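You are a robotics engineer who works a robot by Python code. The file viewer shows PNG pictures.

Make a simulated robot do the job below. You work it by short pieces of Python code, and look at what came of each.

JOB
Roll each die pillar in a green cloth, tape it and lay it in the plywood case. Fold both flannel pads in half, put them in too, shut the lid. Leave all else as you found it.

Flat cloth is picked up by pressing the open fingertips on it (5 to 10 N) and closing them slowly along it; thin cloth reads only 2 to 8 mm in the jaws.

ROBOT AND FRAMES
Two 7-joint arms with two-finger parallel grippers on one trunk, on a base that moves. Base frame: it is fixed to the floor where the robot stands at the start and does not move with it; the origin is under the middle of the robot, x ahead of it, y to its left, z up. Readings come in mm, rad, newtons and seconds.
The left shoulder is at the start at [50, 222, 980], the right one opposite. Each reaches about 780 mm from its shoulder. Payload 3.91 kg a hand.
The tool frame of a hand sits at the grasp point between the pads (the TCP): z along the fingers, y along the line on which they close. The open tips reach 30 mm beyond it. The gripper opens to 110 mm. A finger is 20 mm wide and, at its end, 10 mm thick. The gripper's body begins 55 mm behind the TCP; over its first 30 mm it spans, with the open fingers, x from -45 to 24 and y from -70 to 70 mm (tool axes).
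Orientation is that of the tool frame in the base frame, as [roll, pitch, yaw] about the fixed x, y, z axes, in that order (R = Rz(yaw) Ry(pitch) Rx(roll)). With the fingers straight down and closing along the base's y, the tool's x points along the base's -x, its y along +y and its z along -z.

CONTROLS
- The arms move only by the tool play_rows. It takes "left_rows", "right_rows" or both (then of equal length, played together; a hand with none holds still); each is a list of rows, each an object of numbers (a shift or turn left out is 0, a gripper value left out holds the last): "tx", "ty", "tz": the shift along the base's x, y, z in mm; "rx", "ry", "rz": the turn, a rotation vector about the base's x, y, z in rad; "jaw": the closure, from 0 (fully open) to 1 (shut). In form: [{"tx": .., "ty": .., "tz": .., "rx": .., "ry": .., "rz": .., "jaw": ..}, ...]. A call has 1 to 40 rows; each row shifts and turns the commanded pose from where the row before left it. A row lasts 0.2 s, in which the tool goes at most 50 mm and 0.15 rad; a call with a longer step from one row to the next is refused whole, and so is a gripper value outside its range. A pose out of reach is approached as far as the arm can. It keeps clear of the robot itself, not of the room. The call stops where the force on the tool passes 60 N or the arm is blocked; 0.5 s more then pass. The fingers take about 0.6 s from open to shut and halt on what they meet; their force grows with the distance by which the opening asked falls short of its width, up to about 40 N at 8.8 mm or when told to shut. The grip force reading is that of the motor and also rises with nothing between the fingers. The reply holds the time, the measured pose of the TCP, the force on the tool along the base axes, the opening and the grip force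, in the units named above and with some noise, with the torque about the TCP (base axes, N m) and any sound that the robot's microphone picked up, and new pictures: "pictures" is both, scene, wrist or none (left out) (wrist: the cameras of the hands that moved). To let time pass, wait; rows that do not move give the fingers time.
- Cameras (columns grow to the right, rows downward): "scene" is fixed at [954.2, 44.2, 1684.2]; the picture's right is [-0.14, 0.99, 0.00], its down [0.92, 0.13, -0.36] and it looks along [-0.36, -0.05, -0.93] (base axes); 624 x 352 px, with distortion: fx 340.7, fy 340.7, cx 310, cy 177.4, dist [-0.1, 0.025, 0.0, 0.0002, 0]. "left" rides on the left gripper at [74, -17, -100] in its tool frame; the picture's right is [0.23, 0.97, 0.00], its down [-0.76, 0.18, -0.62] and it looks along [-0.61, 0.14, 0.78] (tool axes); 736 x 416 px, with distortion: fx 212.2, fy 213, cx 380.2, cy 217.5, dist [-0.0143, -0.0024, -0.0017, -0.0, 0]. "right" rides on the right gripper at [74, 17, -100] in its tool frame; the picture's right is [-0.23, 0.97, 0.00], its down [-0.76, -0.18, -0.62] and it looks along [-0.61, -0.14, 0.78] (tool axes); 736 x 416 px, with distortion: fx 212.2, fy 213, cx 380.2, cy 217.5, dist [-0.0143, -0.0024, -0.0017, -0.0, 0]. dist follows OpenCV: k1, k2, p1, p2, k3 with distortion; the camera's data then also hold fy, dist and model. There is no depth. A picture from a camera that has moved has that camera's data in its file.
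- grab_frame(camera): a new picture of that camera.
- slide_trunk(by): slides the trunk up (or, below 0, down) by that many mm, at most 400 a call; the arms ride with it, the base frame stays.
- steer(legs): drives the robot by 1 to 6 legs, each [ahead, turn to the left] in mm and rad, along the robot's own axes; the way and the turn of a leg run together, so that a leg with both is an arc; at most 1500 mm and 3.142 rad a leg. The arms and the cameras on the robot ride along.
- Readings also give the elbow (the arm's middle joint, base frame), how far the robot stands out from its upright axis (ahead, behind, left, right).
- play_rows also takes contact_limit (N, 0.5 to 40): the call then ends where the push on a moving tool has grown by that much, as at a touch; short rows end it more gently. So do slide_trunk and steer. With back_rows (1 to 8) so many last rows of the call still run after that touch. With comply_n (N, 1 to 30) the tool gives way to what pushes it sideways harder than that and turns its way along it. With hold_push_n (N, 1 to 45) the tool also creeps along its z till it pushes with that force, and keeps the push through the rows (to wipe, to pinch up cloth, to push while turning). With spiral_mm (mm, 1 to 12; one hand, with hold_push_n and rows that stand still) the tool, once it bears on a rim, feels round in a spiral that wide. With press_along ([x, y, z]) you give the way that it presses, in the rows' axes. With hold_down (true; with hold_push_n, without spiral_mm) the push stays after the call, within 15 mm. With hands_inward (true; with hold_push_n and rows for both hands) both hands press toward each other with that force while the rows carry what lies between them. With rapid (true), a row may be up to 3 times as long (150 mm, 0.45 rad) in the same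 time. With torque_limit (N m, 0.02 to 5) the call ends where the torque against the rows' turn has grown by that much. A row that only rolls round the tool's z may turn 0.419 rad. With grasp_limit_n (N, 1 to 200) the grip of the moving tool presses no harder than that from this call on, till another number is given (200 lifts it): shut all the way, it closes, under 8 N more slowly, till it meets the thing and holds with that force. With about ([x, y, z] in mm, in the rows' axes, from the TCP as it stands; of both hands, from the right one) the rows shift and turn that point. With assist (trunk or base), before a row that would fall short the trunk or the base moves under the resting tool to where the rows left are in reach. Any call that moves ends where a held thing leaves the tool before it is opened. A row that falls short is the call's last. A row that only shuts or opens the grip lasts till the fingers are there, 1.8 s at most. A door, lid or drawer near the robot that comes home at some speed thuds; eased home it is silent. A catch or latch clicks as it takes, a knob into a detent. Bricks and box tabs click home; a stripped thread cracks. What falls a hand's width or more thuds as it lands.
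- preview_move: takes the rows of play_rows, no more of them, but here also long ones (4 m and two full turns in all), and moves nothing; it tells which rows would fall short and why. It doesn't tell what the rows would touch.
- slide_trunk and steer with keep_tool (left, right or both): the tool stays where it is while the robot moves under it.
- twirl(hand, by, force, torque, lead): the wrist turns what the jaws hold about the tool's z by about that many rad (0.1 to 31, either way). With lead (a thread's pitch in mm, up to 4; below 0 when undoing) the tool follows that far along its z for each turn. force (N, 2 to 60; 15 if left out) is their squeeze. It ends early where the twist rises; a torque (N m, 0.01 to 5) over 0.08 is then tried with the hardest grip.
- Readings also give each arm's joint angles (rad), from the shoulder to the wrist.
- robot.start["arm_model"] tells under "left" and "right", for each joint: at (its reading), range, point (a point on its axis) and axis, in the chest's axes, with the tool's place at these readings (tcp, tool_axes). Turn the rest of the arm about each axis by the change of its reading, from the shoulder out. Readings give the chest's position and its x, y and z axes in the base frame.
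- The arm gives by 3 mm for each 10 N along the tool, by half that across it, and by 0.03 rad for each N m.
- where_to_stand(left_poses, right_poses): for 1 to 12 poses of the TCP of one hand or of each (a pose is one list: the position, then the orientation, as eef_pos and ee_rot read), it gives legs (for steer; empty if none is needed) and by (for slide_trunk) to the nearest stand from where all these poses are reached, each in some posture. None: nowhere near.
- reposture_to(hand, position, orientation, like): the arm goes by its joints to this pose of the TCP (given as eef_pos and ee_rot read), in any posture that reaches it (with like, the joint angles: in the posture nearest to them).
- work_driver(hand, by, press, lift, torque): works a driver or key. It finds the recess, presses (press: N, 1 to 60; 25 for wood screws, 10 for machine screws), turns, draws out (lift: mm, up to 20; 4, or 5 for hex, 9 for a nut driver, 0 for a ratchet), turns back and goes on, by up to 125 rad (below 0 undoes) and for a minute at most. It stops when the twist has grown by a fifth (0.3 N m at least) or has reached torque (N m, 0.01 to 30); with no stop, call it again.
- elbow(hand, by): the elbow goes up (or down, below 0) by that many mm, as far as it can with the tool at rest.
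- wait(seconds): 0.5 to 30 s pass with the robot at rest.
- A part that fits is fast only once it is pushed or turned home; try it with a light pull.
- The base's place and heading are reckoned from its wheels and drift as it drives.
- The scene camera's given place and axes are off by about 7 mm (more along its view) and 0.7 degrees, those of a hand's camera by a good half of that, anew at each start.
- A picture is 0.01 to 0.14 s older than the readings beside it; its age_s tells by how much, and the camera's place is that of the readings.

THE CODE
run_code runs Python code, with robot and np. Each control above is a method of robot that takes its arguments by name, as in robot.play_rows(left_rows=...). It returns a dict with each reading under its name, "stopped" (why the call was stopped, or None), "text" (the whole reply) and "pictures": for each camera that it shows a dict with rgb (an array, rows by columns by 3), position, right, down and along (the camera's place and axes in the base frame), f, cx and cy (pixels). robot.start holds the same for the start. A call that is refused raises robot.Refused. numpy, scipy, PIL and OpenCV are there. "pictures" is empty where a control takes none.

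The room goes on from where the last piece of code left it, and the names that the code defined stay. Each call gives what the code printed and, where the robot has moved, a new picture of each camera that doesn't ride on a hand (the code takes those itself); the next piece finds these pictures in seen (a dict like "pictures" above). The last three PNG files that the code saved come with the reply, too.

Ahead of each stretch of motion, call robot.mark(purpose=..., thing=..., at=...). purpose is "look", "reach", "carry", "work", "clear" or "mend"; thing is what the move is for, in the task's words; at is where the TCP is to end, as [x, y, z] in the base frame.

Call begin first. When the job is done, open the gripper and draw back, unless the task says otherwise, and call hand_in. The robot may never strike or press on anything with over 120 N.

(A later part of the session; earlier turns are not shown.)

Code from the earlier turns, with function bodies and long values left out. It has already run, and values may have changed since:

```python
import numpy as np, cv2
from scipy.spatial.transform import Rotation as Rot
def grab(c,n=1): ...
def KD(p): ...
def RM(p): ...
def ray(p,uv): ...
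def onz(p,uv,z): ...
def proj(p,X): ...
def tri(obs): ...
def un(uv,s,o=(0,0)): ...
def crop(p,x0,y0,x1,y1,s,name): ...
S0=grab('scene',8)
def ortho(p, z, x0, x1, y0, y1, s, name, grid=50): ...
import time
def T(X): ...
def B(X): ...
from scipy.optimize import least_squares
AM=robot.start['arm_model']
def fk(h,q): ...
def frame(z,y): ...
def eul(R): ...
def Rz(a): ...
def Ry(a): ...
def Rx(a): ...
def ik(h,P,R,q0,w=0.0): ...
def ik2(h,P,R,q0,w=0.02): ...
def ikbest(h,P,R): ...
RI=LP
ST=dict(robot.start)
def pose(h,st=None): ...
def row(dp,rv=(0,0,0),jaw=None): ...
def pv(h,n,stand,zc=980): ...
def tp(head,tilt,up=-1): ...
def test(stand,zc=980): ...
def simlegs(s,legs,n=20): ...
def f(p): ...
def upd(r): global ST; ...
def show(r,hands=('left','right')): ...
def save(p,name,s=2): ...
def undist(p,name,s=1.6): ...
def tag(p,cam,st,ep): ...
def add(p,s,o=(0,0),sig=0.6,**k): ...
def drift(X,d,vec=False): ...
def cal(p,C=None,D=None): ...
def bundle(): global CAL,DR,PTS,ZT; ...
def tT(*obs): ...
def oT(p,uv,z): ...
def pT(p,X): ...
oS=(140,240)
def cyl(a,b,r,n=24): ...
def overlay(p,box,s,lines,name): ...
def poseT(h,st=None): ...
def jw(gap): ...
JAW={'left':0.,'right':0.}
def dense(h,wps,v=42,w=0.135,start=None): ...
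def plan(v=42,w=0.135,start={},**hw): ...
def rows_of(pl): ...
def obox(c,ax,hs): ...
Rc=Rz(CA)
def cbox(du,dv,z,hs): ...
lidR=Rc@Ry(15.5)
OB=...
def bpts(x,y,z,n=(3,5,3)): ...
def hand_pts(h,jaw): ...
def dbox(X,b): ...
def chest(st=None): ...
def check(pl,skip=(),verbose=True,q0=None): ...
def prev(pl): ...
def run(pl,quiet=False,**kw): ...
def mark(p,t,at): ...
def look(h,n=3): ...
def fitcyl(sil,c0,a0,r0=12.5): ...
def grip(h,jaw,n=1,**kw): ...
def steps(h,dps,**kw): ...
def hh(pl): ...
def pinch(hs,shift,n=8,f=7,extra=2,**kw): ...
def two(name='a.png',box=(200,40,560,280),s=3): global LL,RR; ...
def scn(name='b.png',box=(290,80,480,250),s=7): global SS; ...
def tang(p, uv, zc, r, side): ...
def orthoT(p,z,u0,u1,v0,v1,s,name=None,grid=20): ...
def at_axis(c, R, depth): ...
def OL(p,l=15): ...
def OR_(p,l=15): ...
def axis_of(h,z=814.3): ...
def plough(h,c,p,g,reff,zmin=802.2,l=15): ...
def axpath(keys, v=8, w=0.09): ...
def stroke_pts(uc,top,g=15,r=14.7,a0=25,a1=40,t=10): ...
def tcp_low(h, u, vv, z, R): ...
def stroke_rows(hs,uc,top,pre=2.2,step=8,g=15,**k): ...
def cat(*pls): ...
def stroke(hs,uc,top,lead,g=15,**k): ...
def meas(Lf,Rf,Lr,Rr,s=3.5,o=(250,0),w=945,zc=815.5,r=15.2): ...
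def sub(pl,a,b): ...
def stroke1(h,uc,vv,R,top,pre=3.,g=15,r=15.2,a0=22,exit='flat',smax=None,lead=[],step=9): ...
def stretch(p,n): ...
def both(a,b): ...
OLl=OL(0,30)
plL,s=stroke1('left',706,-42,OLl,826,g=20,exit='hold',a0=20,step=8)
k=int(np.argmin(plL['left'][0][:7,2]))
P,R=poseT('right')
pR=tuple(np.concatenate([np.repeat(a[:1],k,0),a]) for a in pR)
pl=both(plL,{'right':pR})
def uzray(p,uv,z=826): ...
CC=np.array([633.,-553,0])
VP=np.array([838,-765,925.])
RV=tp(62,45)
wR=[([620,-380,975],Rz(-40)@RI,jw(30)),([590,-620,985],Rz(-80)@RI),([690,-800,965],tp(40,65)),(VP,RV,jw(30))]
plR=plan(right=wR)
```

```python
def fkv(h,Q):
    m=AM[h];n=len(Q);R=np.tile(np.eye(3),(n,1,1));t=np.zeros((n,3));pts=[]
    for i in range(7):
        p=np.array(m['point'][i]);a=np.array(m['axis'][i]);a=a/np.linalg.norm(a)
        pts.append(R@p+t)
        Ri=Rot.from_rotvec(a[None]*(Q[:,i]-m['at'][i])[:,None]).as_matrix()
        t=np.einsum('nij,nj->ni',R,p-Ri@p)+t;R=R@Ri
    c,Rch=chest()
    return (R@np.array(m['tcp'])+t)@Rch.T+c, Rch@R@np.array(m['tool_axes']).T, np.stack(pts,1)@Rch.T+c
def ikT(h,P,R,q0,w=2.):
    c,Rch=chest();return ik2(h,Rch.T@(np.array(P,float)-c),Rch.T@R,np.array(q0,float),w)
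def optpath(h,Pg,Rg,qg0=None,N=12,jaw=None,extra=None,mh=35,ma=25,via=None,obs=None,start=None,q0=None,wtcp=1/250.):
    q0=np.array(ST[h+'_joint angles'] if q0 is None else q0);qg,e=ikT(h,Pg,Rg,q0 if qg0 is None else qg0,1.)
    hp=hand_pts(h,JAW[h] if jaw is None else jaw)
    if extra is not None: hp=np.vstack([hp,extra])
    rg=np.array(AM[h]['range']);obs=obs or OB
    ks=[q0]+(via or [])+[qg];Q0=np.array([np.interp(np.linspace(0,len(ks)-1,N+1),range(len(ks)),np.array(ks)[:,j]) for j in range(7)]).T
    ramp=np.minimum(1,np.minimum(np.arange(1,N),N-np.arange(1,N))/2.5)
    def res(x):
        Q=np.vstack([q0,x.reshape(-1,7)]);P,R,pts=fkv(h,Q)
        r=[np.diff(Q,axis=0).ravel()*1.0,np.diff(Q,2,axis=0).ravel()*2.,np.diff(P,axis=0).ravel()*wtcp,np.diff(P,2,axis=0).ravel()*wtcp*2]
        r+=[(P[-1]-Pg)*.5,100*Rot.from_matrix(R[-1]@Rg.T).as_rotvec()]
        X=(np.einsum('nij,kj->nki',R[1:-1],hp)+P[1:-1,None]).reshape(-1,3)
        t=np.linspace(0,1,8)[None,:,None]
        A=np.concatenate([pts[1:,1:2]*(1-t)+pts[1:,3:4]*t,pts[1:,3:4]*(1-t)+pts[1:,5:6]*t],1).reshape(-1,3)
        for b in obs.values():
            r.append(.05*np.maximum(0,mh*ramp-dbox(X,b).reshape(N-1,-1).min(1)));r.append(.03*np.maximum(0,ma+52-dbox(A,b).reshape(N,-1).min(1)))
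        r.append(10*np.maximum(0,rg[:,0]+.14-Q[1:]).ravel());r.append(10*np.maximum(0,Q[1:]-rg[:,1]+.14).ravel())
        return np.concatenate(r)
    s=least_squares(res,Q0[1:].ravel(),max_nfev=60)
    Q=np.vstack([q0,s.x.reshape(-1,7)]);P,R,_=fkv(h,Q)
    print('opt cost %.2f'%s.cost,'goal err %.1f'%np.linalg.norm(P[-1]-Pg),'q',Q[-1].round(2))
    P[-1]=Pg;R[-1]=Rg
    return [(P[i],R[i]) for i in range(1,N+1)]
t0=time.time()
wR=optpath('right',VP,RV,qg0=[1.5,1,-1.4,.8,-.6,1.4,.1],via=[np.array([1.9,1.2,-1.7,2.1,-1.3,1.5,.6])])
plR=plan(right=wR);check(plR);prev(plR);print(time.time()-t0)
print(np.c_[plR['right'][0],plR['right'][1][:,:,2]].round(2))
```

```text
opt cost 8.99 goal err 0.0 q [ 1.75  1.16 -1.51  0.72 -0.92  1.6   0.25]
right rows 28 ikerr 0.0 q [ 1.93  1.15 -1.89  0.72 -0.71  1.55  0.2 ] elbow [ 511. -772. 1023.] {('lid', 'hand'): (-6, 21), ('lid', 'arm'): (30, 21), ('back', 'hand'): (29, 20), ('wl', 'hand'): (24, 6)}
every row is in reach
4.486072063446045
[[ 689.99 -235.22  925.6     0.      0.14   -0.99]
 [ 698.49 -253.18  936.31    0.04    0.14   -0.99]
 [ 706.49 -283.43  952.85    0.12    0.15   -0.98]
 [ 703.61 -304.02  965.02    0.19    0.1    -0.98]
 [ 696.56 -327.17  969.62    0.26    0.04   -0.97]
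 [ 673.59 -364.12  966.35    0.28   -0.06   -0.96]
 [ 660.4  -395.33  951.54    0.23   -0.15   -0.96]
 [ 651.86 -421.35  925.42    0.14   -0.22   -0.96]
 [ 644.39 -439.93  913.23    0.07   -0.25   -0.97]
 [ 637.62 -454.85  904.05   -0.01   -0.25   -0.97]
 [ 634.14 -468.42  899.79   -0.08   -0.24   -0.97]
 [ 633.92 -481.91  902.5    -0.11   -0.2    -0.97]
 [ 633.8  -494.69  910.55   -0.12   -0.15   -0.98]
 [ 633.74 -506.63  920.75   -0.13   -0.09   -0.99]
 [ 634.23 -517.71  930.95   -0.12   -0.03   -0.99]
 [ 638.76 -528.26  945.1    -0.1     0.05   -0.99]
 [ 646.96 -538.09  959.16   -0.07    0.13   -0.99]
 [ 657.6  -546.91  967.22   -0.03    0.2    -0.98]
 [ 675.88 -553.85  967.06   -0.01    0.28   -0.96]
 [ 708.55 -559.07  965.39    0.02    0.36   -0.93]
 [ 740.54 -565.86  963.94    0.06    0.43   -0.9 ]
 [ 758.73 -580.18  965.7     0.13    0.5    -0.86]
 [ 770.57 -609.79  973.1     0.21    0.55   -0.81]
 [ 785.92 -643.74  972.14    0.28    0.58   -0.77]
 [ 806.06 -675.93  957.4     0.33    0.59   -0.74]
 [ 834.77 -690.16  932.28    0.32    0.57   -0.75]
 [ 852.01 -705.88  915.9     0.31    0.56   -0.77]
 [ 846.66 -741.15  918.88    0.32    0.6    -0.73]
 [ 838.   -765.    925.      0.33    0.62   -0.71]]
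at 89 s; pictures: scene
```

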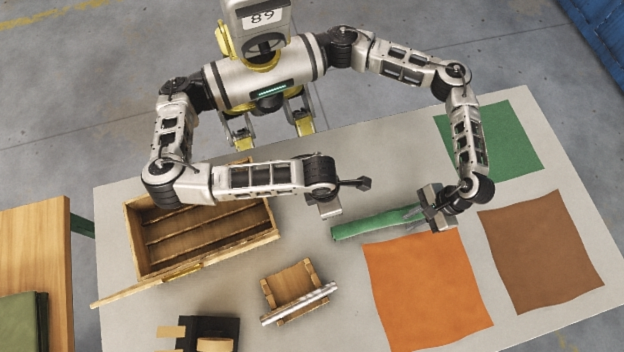

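```python
def zx(head,tilt,cam):
    z=Rz(head)@[np.cos(np.radians(tilt)),0,-np.sin(np.radians(tilt))];x=Rz(cam)@[1.,0,0];x=x-z*(x@z);x/=np.linalg.norm(x)
    return np.c_[x,np.cross(z,x),z]
wR=[([660,-350,958],zx(10,76,62)),([655,-560,952],zx(5,72,25)),([680,-750,948],zx(15,62,0)),([760,-805,938],zx(40,52,-18)),(VP,RV)]
plR=plan(right=wR);check(plR);prev(plR)
```

```text
right rows 21 ikerr 0.0 q [ 1.95  1.15 -1.92  0.72 -0.69  1.54  0.19] elbow [ 511. -772. 1025.] {('lid', 'hand'): (33, 3), ('back', 'hand'): (42, 5), ('wl', 'hand'): (29, 5), ('wr', 'hand'): (22, 13)}
every row is in reach
at 89 s; pictures: scene
```

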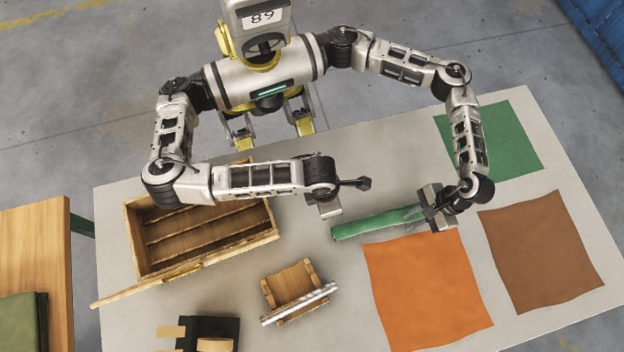

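```python
P,R=poseT('left')
PL=np.array([P]+[P+d for d in ([0,0,7],[-18,0,8],[-20,0,3],[-20,0,0.3],[-14,0,.6],[-7,0,.6],[-1,0,.6],[3,0,.6])])
pl=both({'left':(PL,np.array([R]*len(PL)),np.full(len(PL),JAW['left']))},plR);hh(pl)
mark('reach','first tape strip',[866,-700,880])
r=run(pl)
LL=look('left');R7=look('right',4);save(R7,'a.png');scn('b.png',box=(270,120,460,290));crop(LL,250,0,520,240,4,'c.png')
```

```text
hand-hand [115. 128. 156. 192. 223. 258. 301. 348. 398. 433. 471. 515. 561. 602. 632. 656. 674. 689. 698. 700. 680. 667.]
stopped: None t 93.3
left T [776.3 -26.3 855.8] z [ 0.   -0.5  -0.87] y [-1.    0.01 -0.01] F [1.4 0.8 3.5] gap 18.9 gf 0.1 q [1.712, 0.784, -1.677, 1.21, -0.974, 1.442, -1.299] el [ 495.  136. 1010.]
right T [ 838.4 -764.5  925.1] z [ 0.33  0.62 -0.71] y [-0.33 -0.63 -0.71] F [0.3 2.2 0.3] gap 29.0 gf 0.1 q [1.995, 1.136, -2.021, 0.719, -0.635, 1.524, 0.169] el [ 511. -771. 1031.]
  err [0.2 0.1 1.8] 0.25
  err [0.4 0.5 0.1] 0.3
at 93 s; pictures: scene, a.png, b.png, c.png
```

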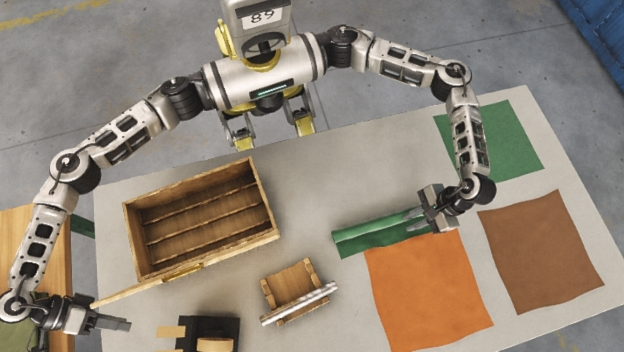

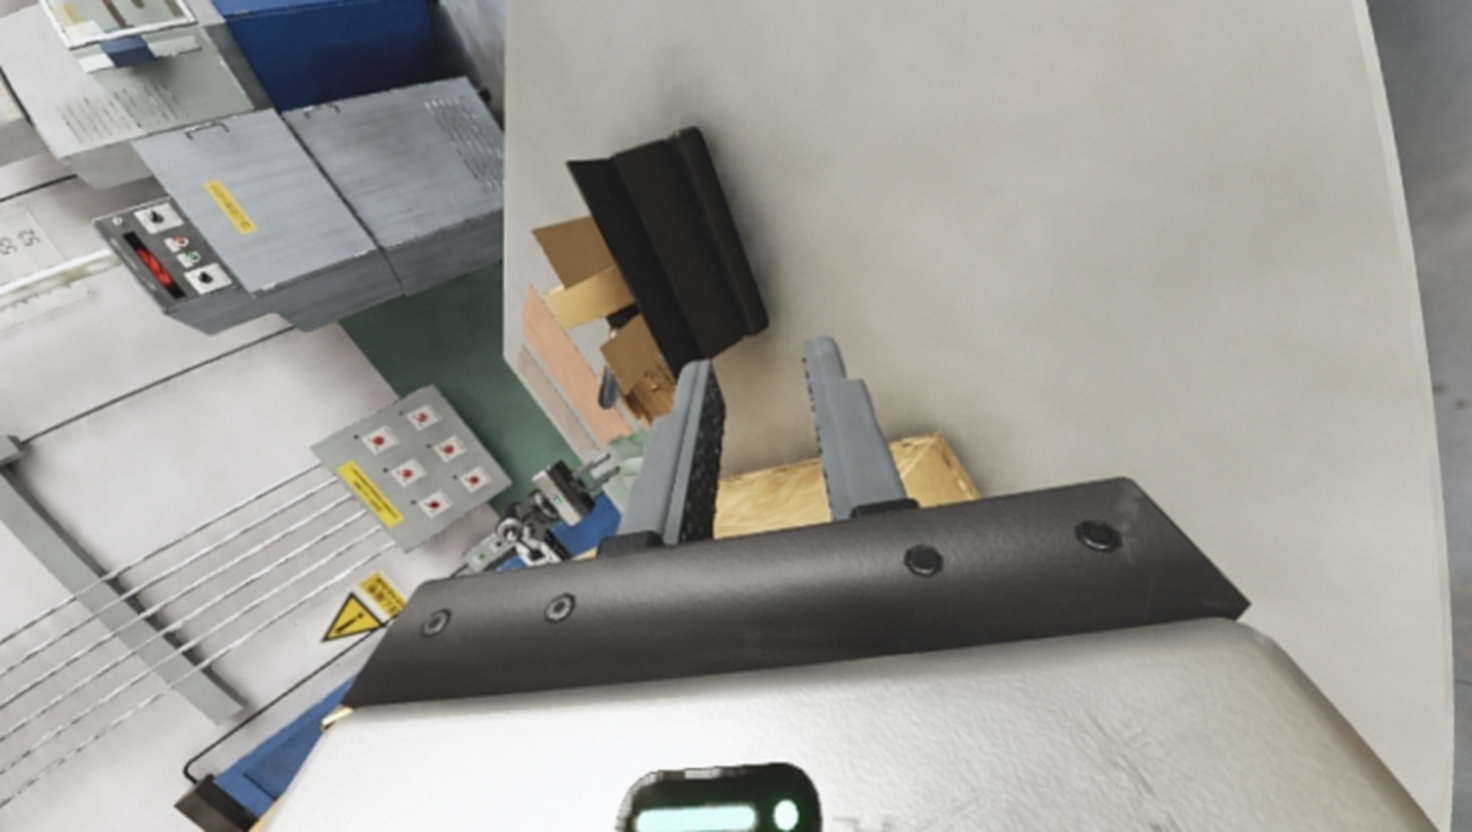

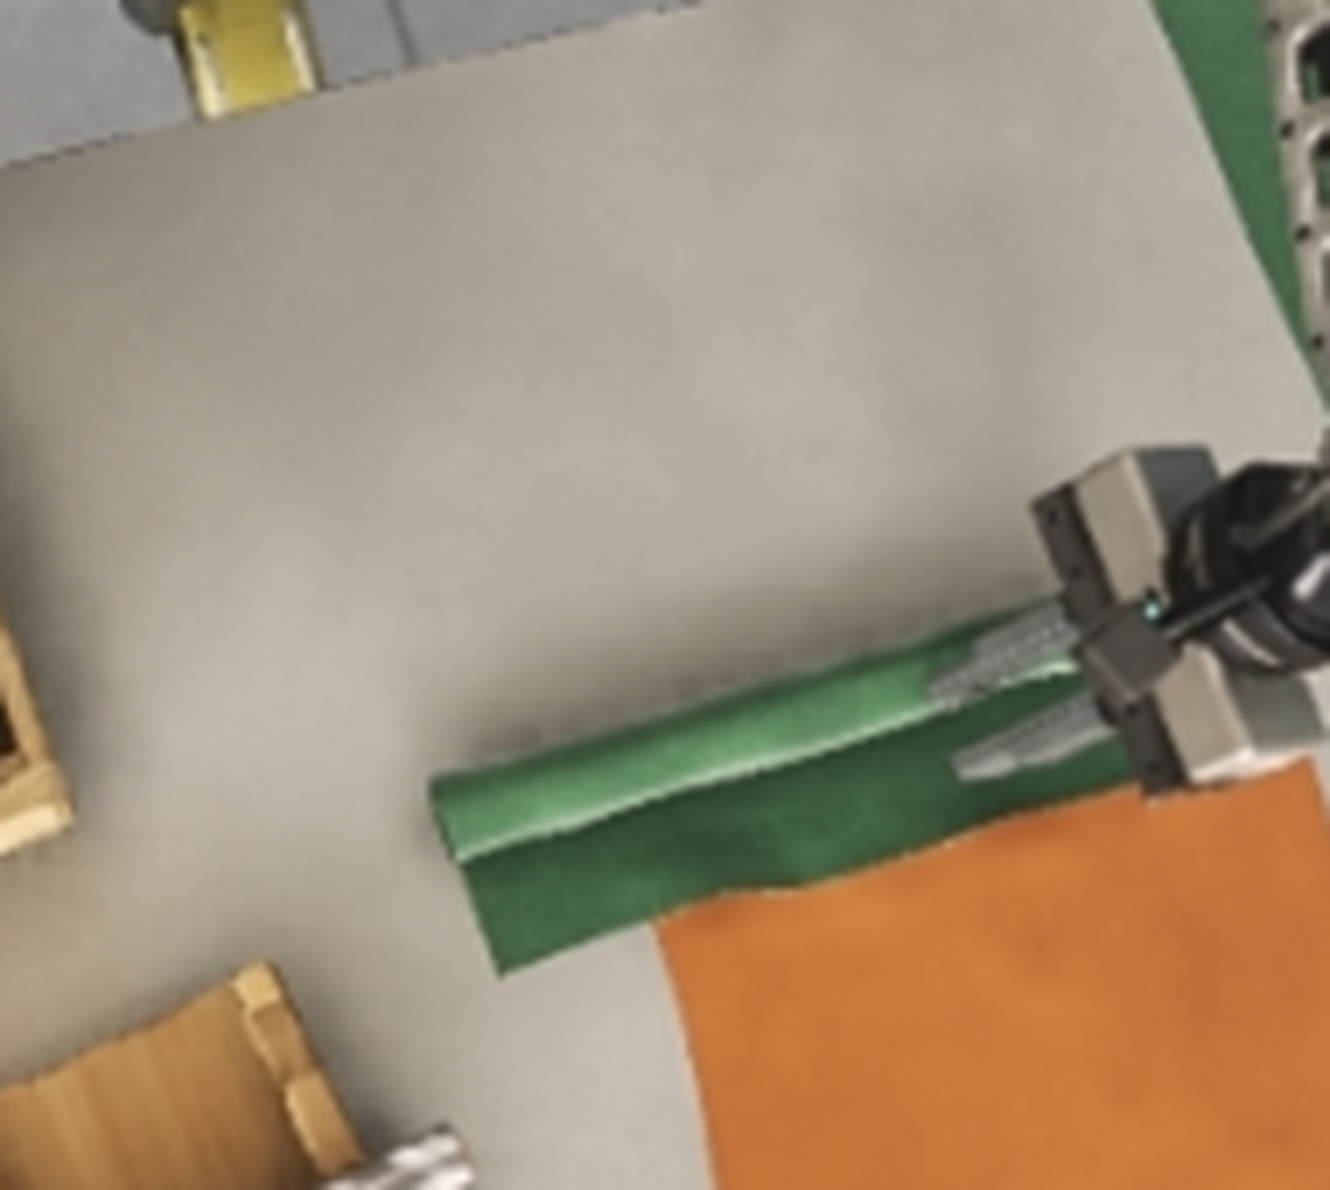

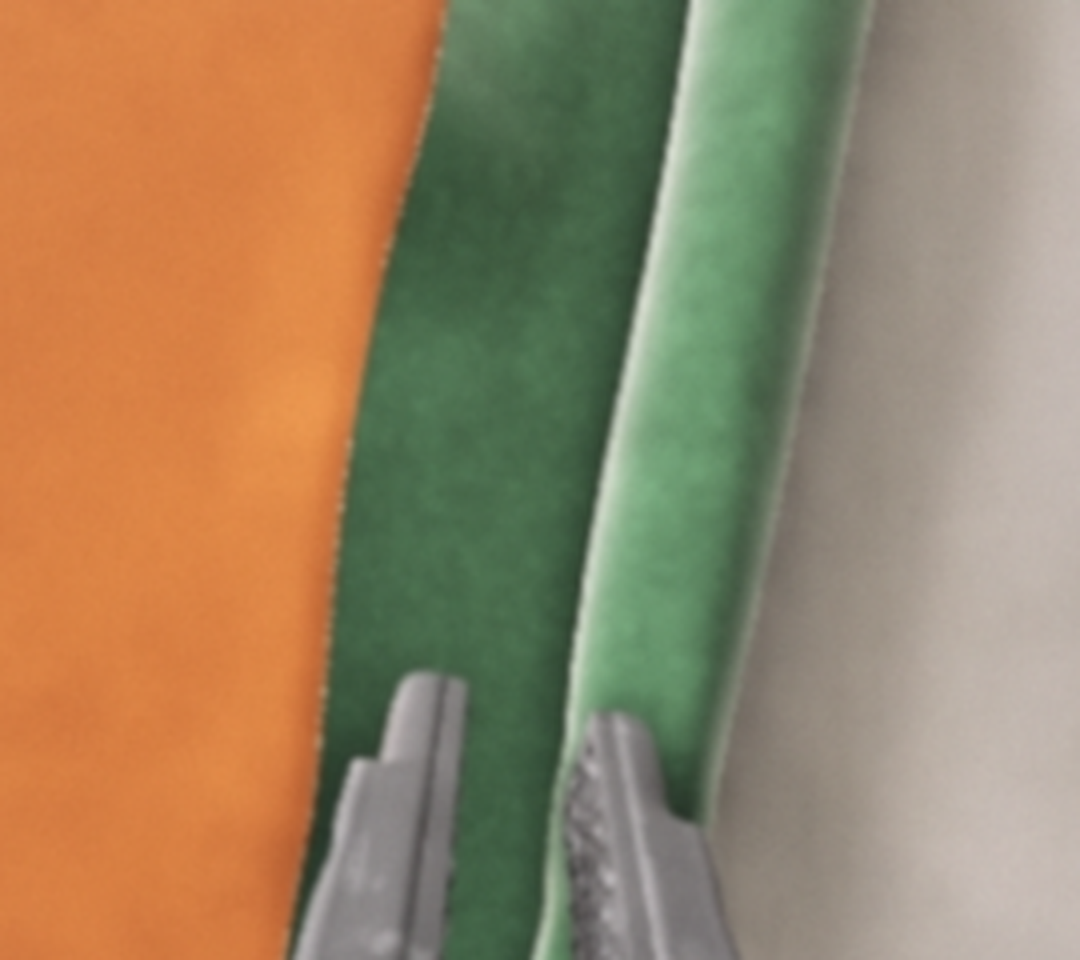

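```python
print([tang(LL,un(uv,4,(250,0)),815,15,-1).tolist() for uv in [(688,2),(620,400),(570,700)]],[tang(LL,un(uv,4,(250,0)),815,15,1).tolist() for uv in [(875,2),(800,400),(730,750)]])
print(oT(SS,un([(500,975),(657,922),(900,855),(1130,790)],7,(270,120)),804))
print([tang(SS,un(uv,7,(270,120)),815,15,-1).tolist() for uv in [(460,862),(700,785),(920,718)]],[tang(SS,un(uv,7,(270,120)),815,15,1).tolist() for uv in [(432,777),(700,698),(920,635)]])
crop(R7,240,50,400,230,8,'a.png')
```

```text
[[755.3, -168.2], [753.6, -103.9], [751.9, -51.0]] [[754.2, -177.7], [752.1, -111.7], [750.6, -47.9]]
[[ 814.98 -230.08  804.  ]
 [ 811.63 -167.86  804.  ]
 [ 812.13  -71.14  804.  ]
 [ 812.5    23.42  804.  ]]
[[757.2, -233.9], [753.0, -138.6], [750.7, -49.2]] [[754.2, -235.0], [751.6, -128.1], [750.4, -37.9]]
at 93 s; pictures: a.png
```

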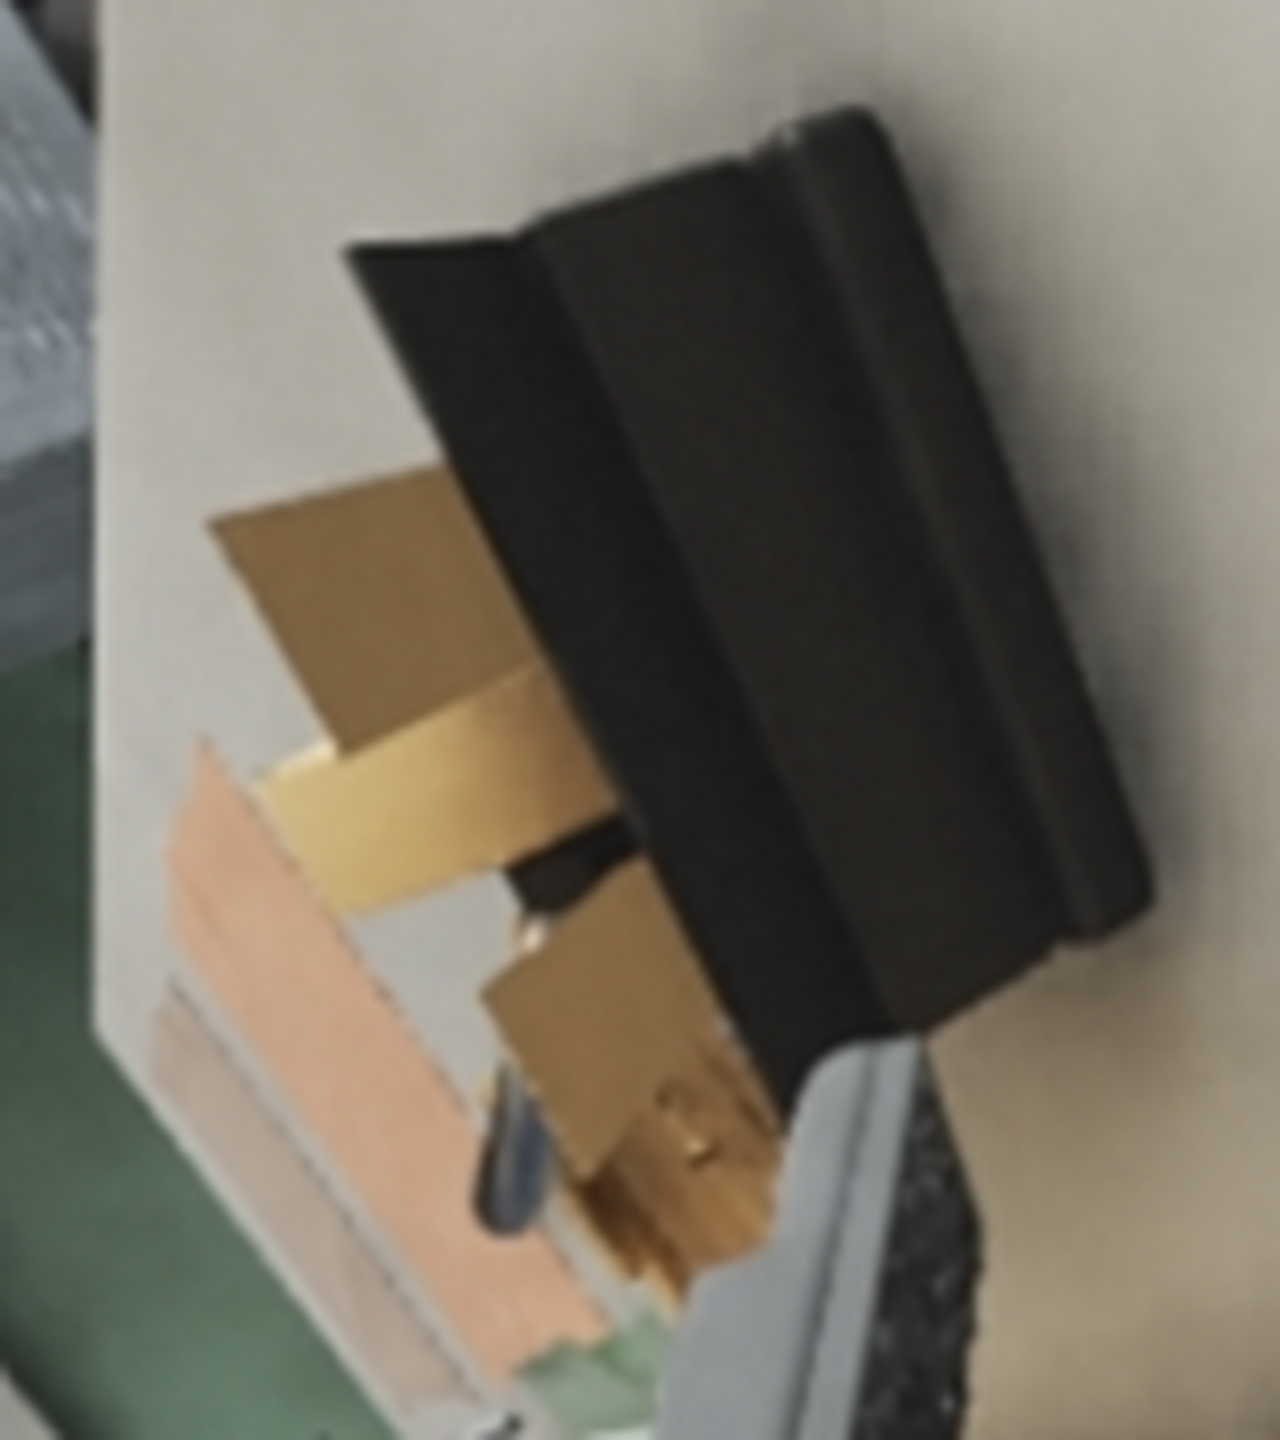

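```python
o7=(240,50)
for nm,a,b in [('s1 near',(143,688),(585,1180)),('s1 far',(132,780),(480,992)),('s2 near',(115,888),(342,758))]:
    print(nm,tT((S0,un(a,8,oS)),(R7,un(b,8,o7))))
print('plate near corner guess',[oT(S0,un((315,603),8,oS),z).round(1).tolist() for z in (870,880,890,900)])
# plate top edge: intersect the scene's edge plane with right-camera rays
def plane_hit(p,a,b,p2,uv):
    q=cal(p);n=np.cross(ray(q,a),ray(q,b));q2=cal(p2);d=ray(q2,uv);t=((q['position']-q2['position'])@n)/(d@n);return T(q2['position']+t*d).round(1)
for uv in [(343,248),(445,463),(540,665),(645,850),(720,1000),(780,1125)]:
    print('plate edge',plane_hit(S0,un((315,603),8,oS),un((280,870),8,oS),R7,un(uv,8,o7)))
print('base',oT(R7,un([(875,112),(1153,895)],8,o7),801))
```

```text
s1 near (array([ 866.9, -667.7,  924.1]), array([0.5, 0.5]))
s1 far (array([ 889.8, -674.1,  923.7]), array([0.7, 0.7]))
s2 near (array([ 915.5, -682.1,  924.3]), array([0.6, 0.6]))
plate near corner guess [[851.9, -637.6, 870.0], [852.6, -634.0, 880.0], [853.3, -630.3, 890.0], [854.0, -626.7, 900.0]]
plate edge [ 969.8 -667.2  885.8]
plate edge [ 947.6 -660.3  886.2]
plate edge [ 924.5 -653.1  886.8]
plate edge [ 900.1 -646.2  885.5]
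plate edge [ 878.9 -639.8  885.5]
plate edge [ 860.  -634.   885.7]
base [[ 970.98 -660.6   801.  ]
 [ 858.66 -625.98  801.  ]]
at 93 s; pictures: none, as the robot has not moved
```

```python
c=np.array([753.,-102,815]);Rg=Rz(1.5)@OL(-8,15)
P,R=poseT('left')
pl=plan(v=22,w=.12,left=[(P+[0,0,12],R,jw(24),8),(at_axis(c,Rg,-26),Rg,jw(50)),(at_axis(c,Rg,5),Rg,None,12)])
check(pl)
mark('mend','first roll',pl['left'][0][-1])
r=run(pl)
LL=look('left');crop(LL,250,0,520,240,4,'a.png')
if not r['stopped']:
    r=upd(robot.play_rows(left_rows=[dict(jaw=jw(g)) for g in (42,34,27,22)]+[{}]));JAW['left']=jw(22);show(r,['left'])
LL=look('left');crop(LL,250,0,520,240,4,'b.png')
```

```text
left rows 9 ikerr 0.0 q [ 1.82  0.76 -1.78  1.64 -1.3   1.24 -0.85] elbow [ 496.  131. 1032.] {('table', 'hand'): (2, 9)}
stopped: None t 95.5
left T [748.9 -95.6 837.5] z [ 0.14 -0.26 -0.96] y [-0.99 -0.03 -0.14] F [0.2 0.5 2.9] gap 50.0 gf 0.2 q [1.824, 0.761, -1.798, 1.641, -1.29, 1.227, -0.846] el [ 496.  132. 1033.]
  err [-0.6 -0.  -1.4] 0.21
stopped: None t 96.9
left T [749.  -95.7 837.4] z [ 0.14 -0.26 -0.96] y [-0.99 -0.03 -0.14] F [-1.4  1.2  2.5] gap 27.6 gf 25.5 q [1.824, 0.759, -1.798, 1.637, -1.288, 1.23, -0.848] el [ 496.  132. 1033.]
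at 97 s; pictures: scene, a.png, b.png
```

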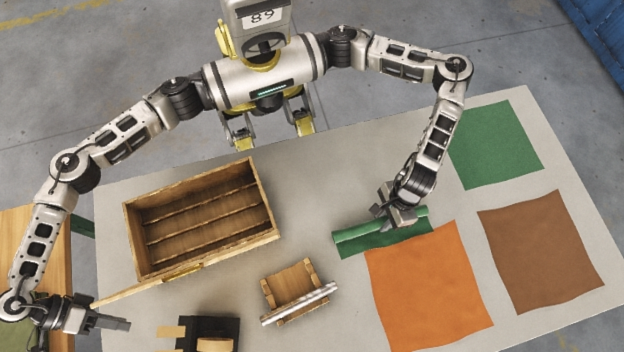

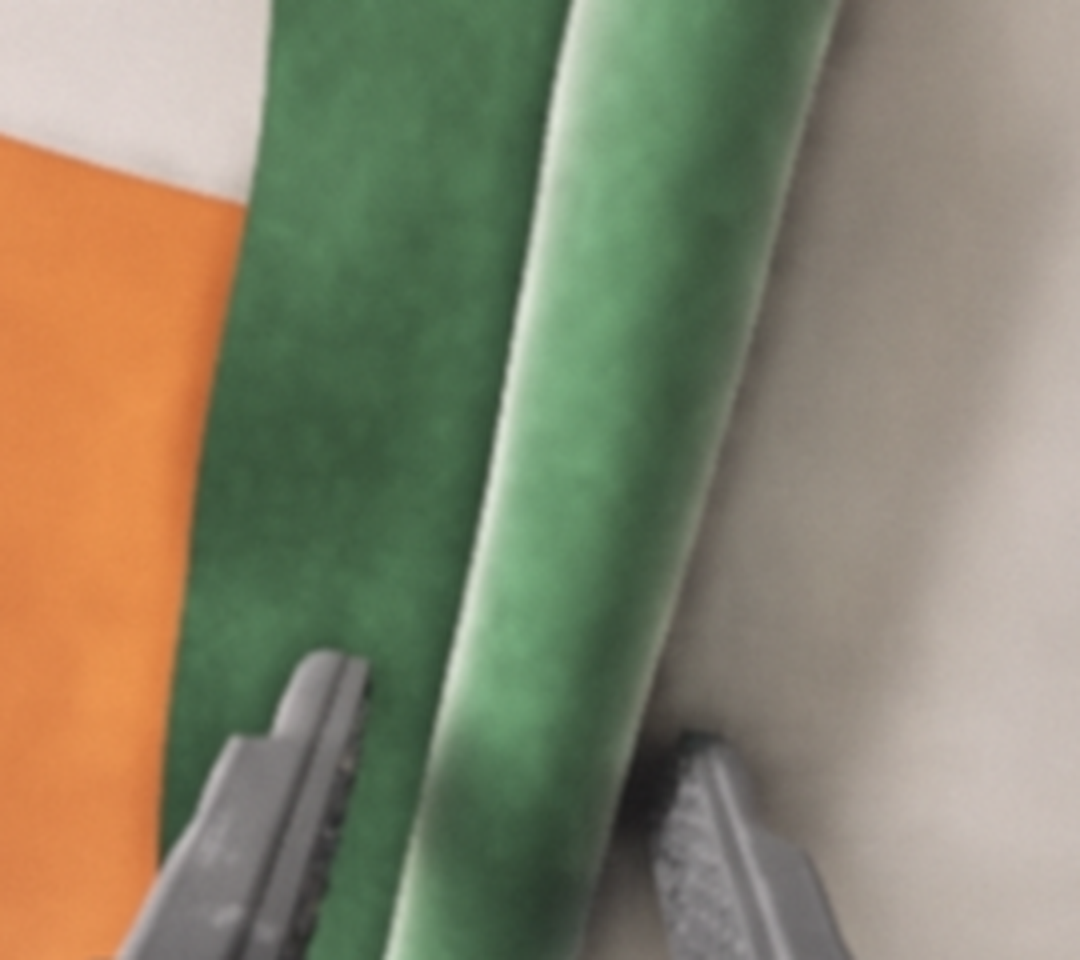

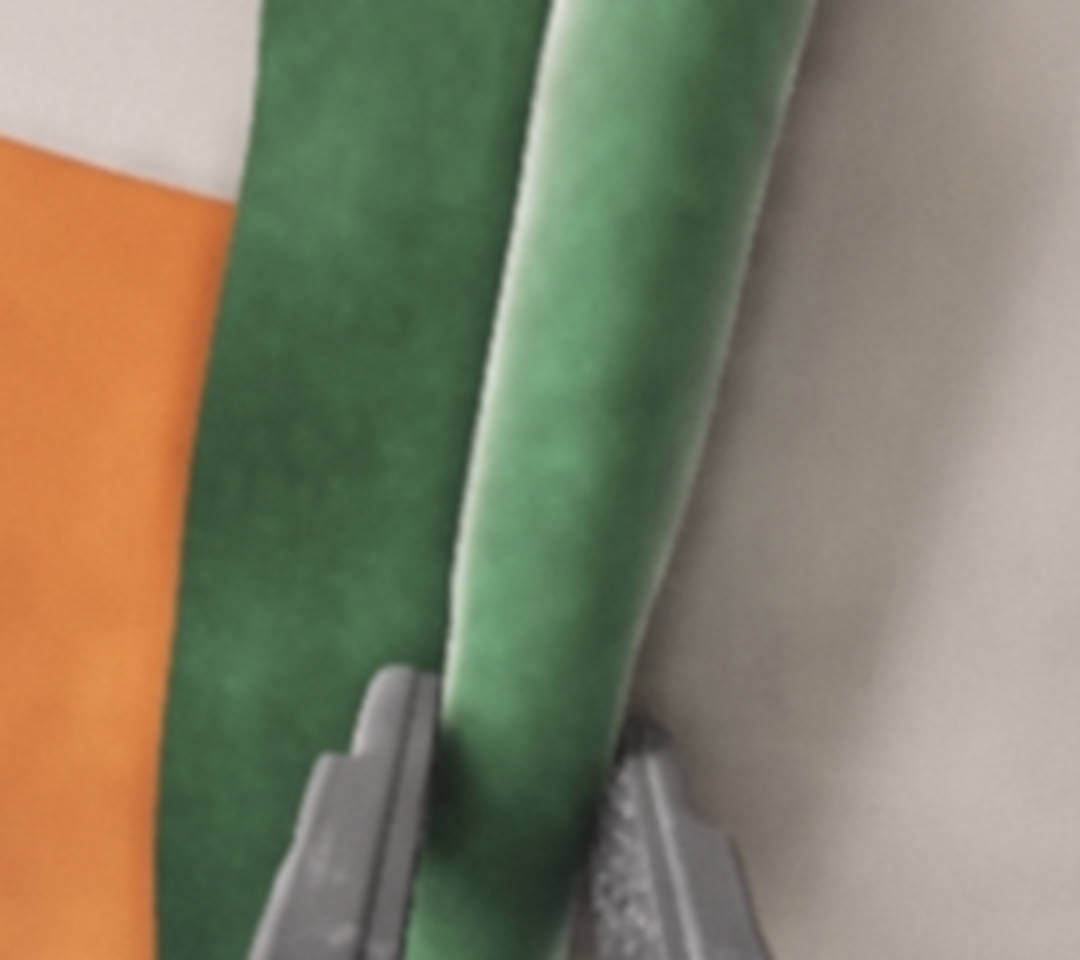

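```python
P,R=poseT('left')
pl=plan(v=24,left=[(P+[-142,-22,0.6],Rz(-1.5)@R)])
mark('mend','first roll',pl['left'][0][-1])
r=run(pl)
r=grip('left',jw(40))
LL=look('left');crop(LL,250,0,520,240,4,'a.png');scn('b.png',box=(270,100,460,270))
```

```text
stopped: None t 98.7
left T [ 607.6 -117.7  837.4] z [ 0.13 -0.26 -0.96] y [-0.99 -0.01 -0.14] F [ 4.4 -0.2  2. ] gap 27.6 gf 25.9 q [1.93, 1.021, -1.824, 2.251, -1.388, 1.199, -0.501] el [ 430.  177. 1036.]
  err [ 0.6  0.1 -0.6] 0.21
stopped: None t 99.4
left T [ 607.1 -117.6  837.3] z [ 0.13 -0.26 -0.96] y [-0.99 -0.01 -0.14] F [ 2.1 -0.2  2. ] gap 40.6 gf 0.1 q [1.93, 1.021, -1.824, 2.253, -1.388, 1.199, -0.501] el [ 430.  177. 1036.]
at 99 s; pictures: scene, a.png, b.png
```

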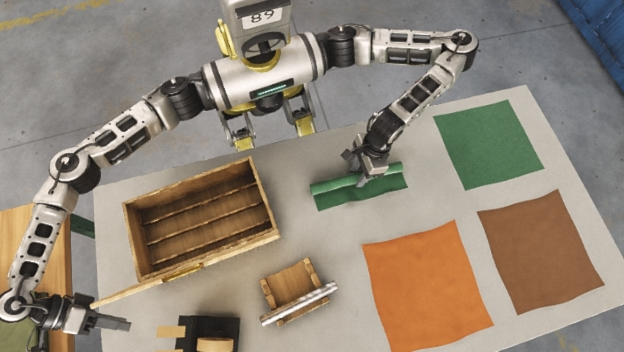

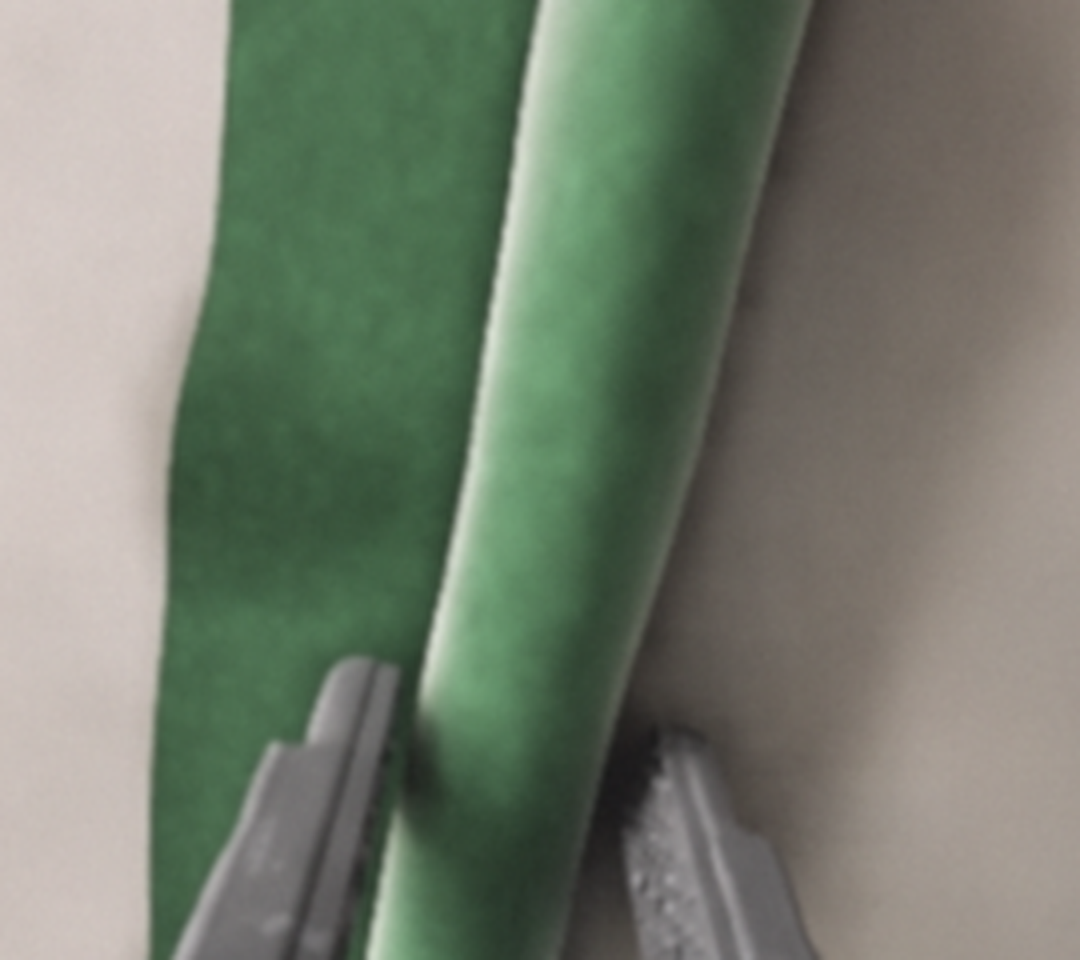

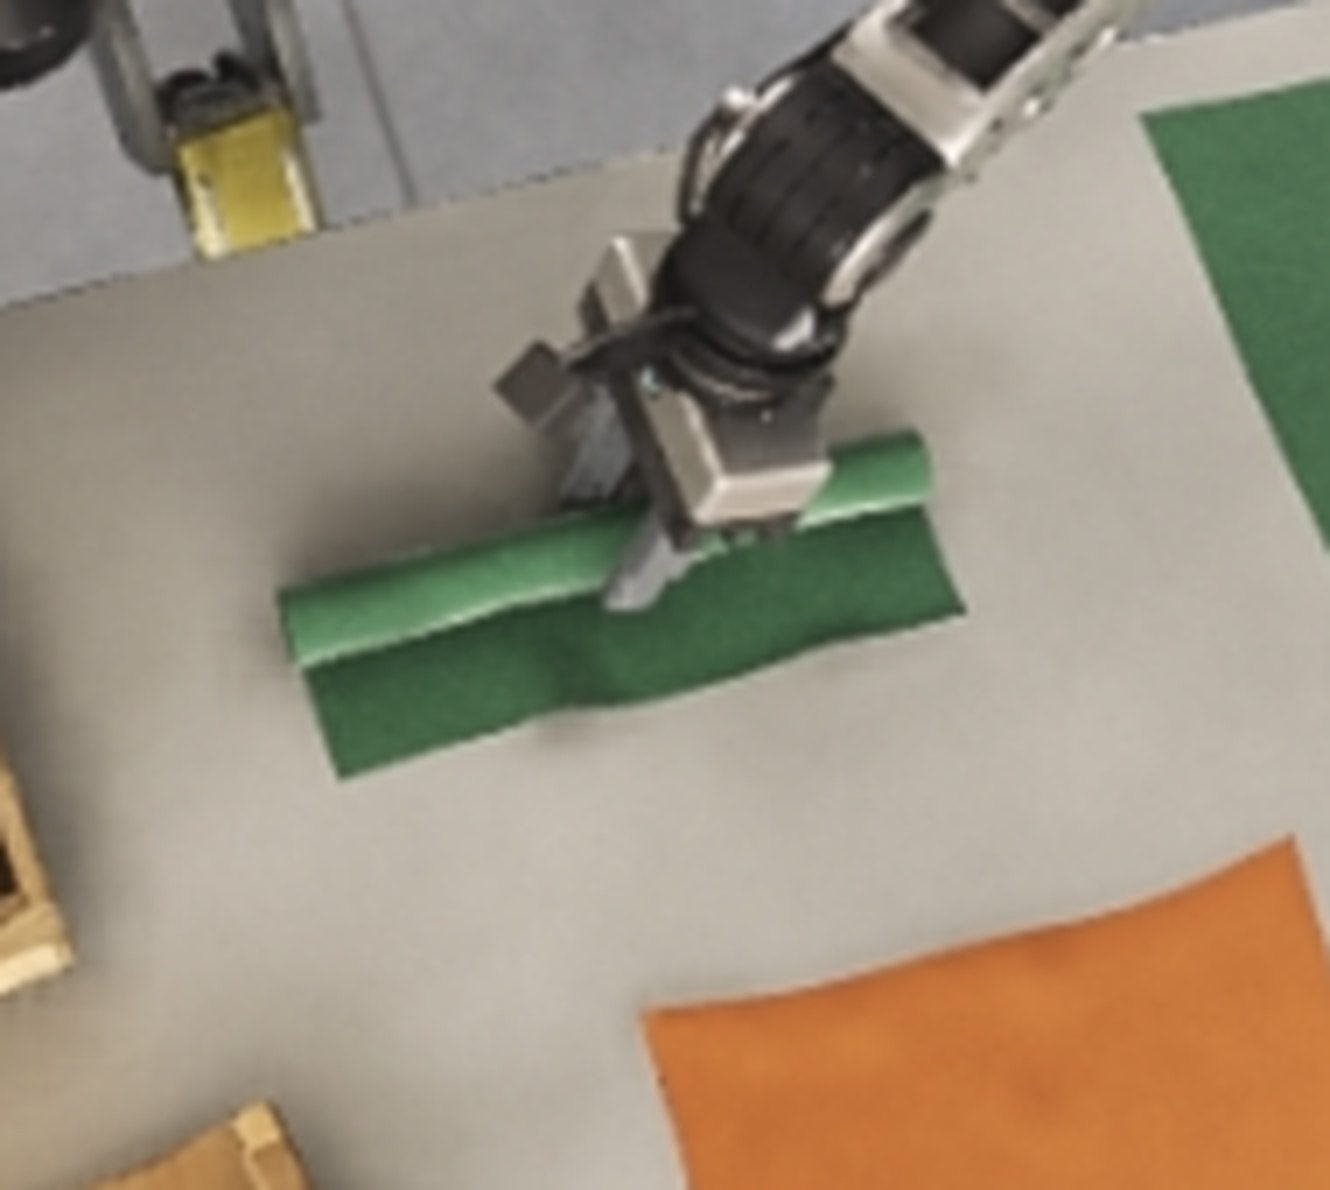

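```python
print([tang(LL,un(uv,4,(250,0)),815,15,-1).tolist() for uv in [(538,2),(480,400),(420,700)]],oT(SS,un([(340,780),(968,610)],7,(270,100)),801))
OLl=OL(0,32)
P,R=poseT('left')
plL,s=stroke1('left',611.5,-65,OLl,825.5,pre=2.5,g=22,exit='hold',a0=24,step=9,lead=[(P+[0,6,30],OL(-5,20),jw(40))])
E=plL['left'][0][-1]
hop=np.array([E,E+[-6,0,8],E+[-50,0,9],E+[-51,0,-1.0]])
pl=cat(plL,{'left':(hop,np.array([OLl]*4),np.full(4,jw(22)))});check(pl);print(E,s)
mark('mend','first roll',pl['left'][0][-1])
r=run(pl)
LL=look('left');crop(LL,250,0,520,240,4,'a.png');scn('b.png',box=(270,100,460,270))
```

```text
[[614.3, -217.2], [612.3, -173.4], [612.9, -130.0]] [[ 675.02 -253.03  801.  ]
 [ 672.91    9.43  801.  ]]
left rows 22 ikerr 0.0 q [ 1.84  1.21 -1.78  1.94 -0.99  1.27 -1.03] elbow [ 385.  199. 1009.] {('table', 'hand'): (1, 0)}
[683.46 -49.1  853.74] 62.10657056382664
stopped: None t 104.2
left T [632.7 -49.2 853.3] z [-0.   -0.53 -0.85] y [-1. -0.  0.] F [ 1.  -0.3  1.9] gap 21.7 gf 0.1 q [1.824, 1.21, -1.751, 1.941, -0.997, 1.281, -1.028] el [ 385.  199. 1007.]
  err [ 0.2 -0.1  0.6] 0.04
at 104 s; pictures: scene, a.png, b.png
```

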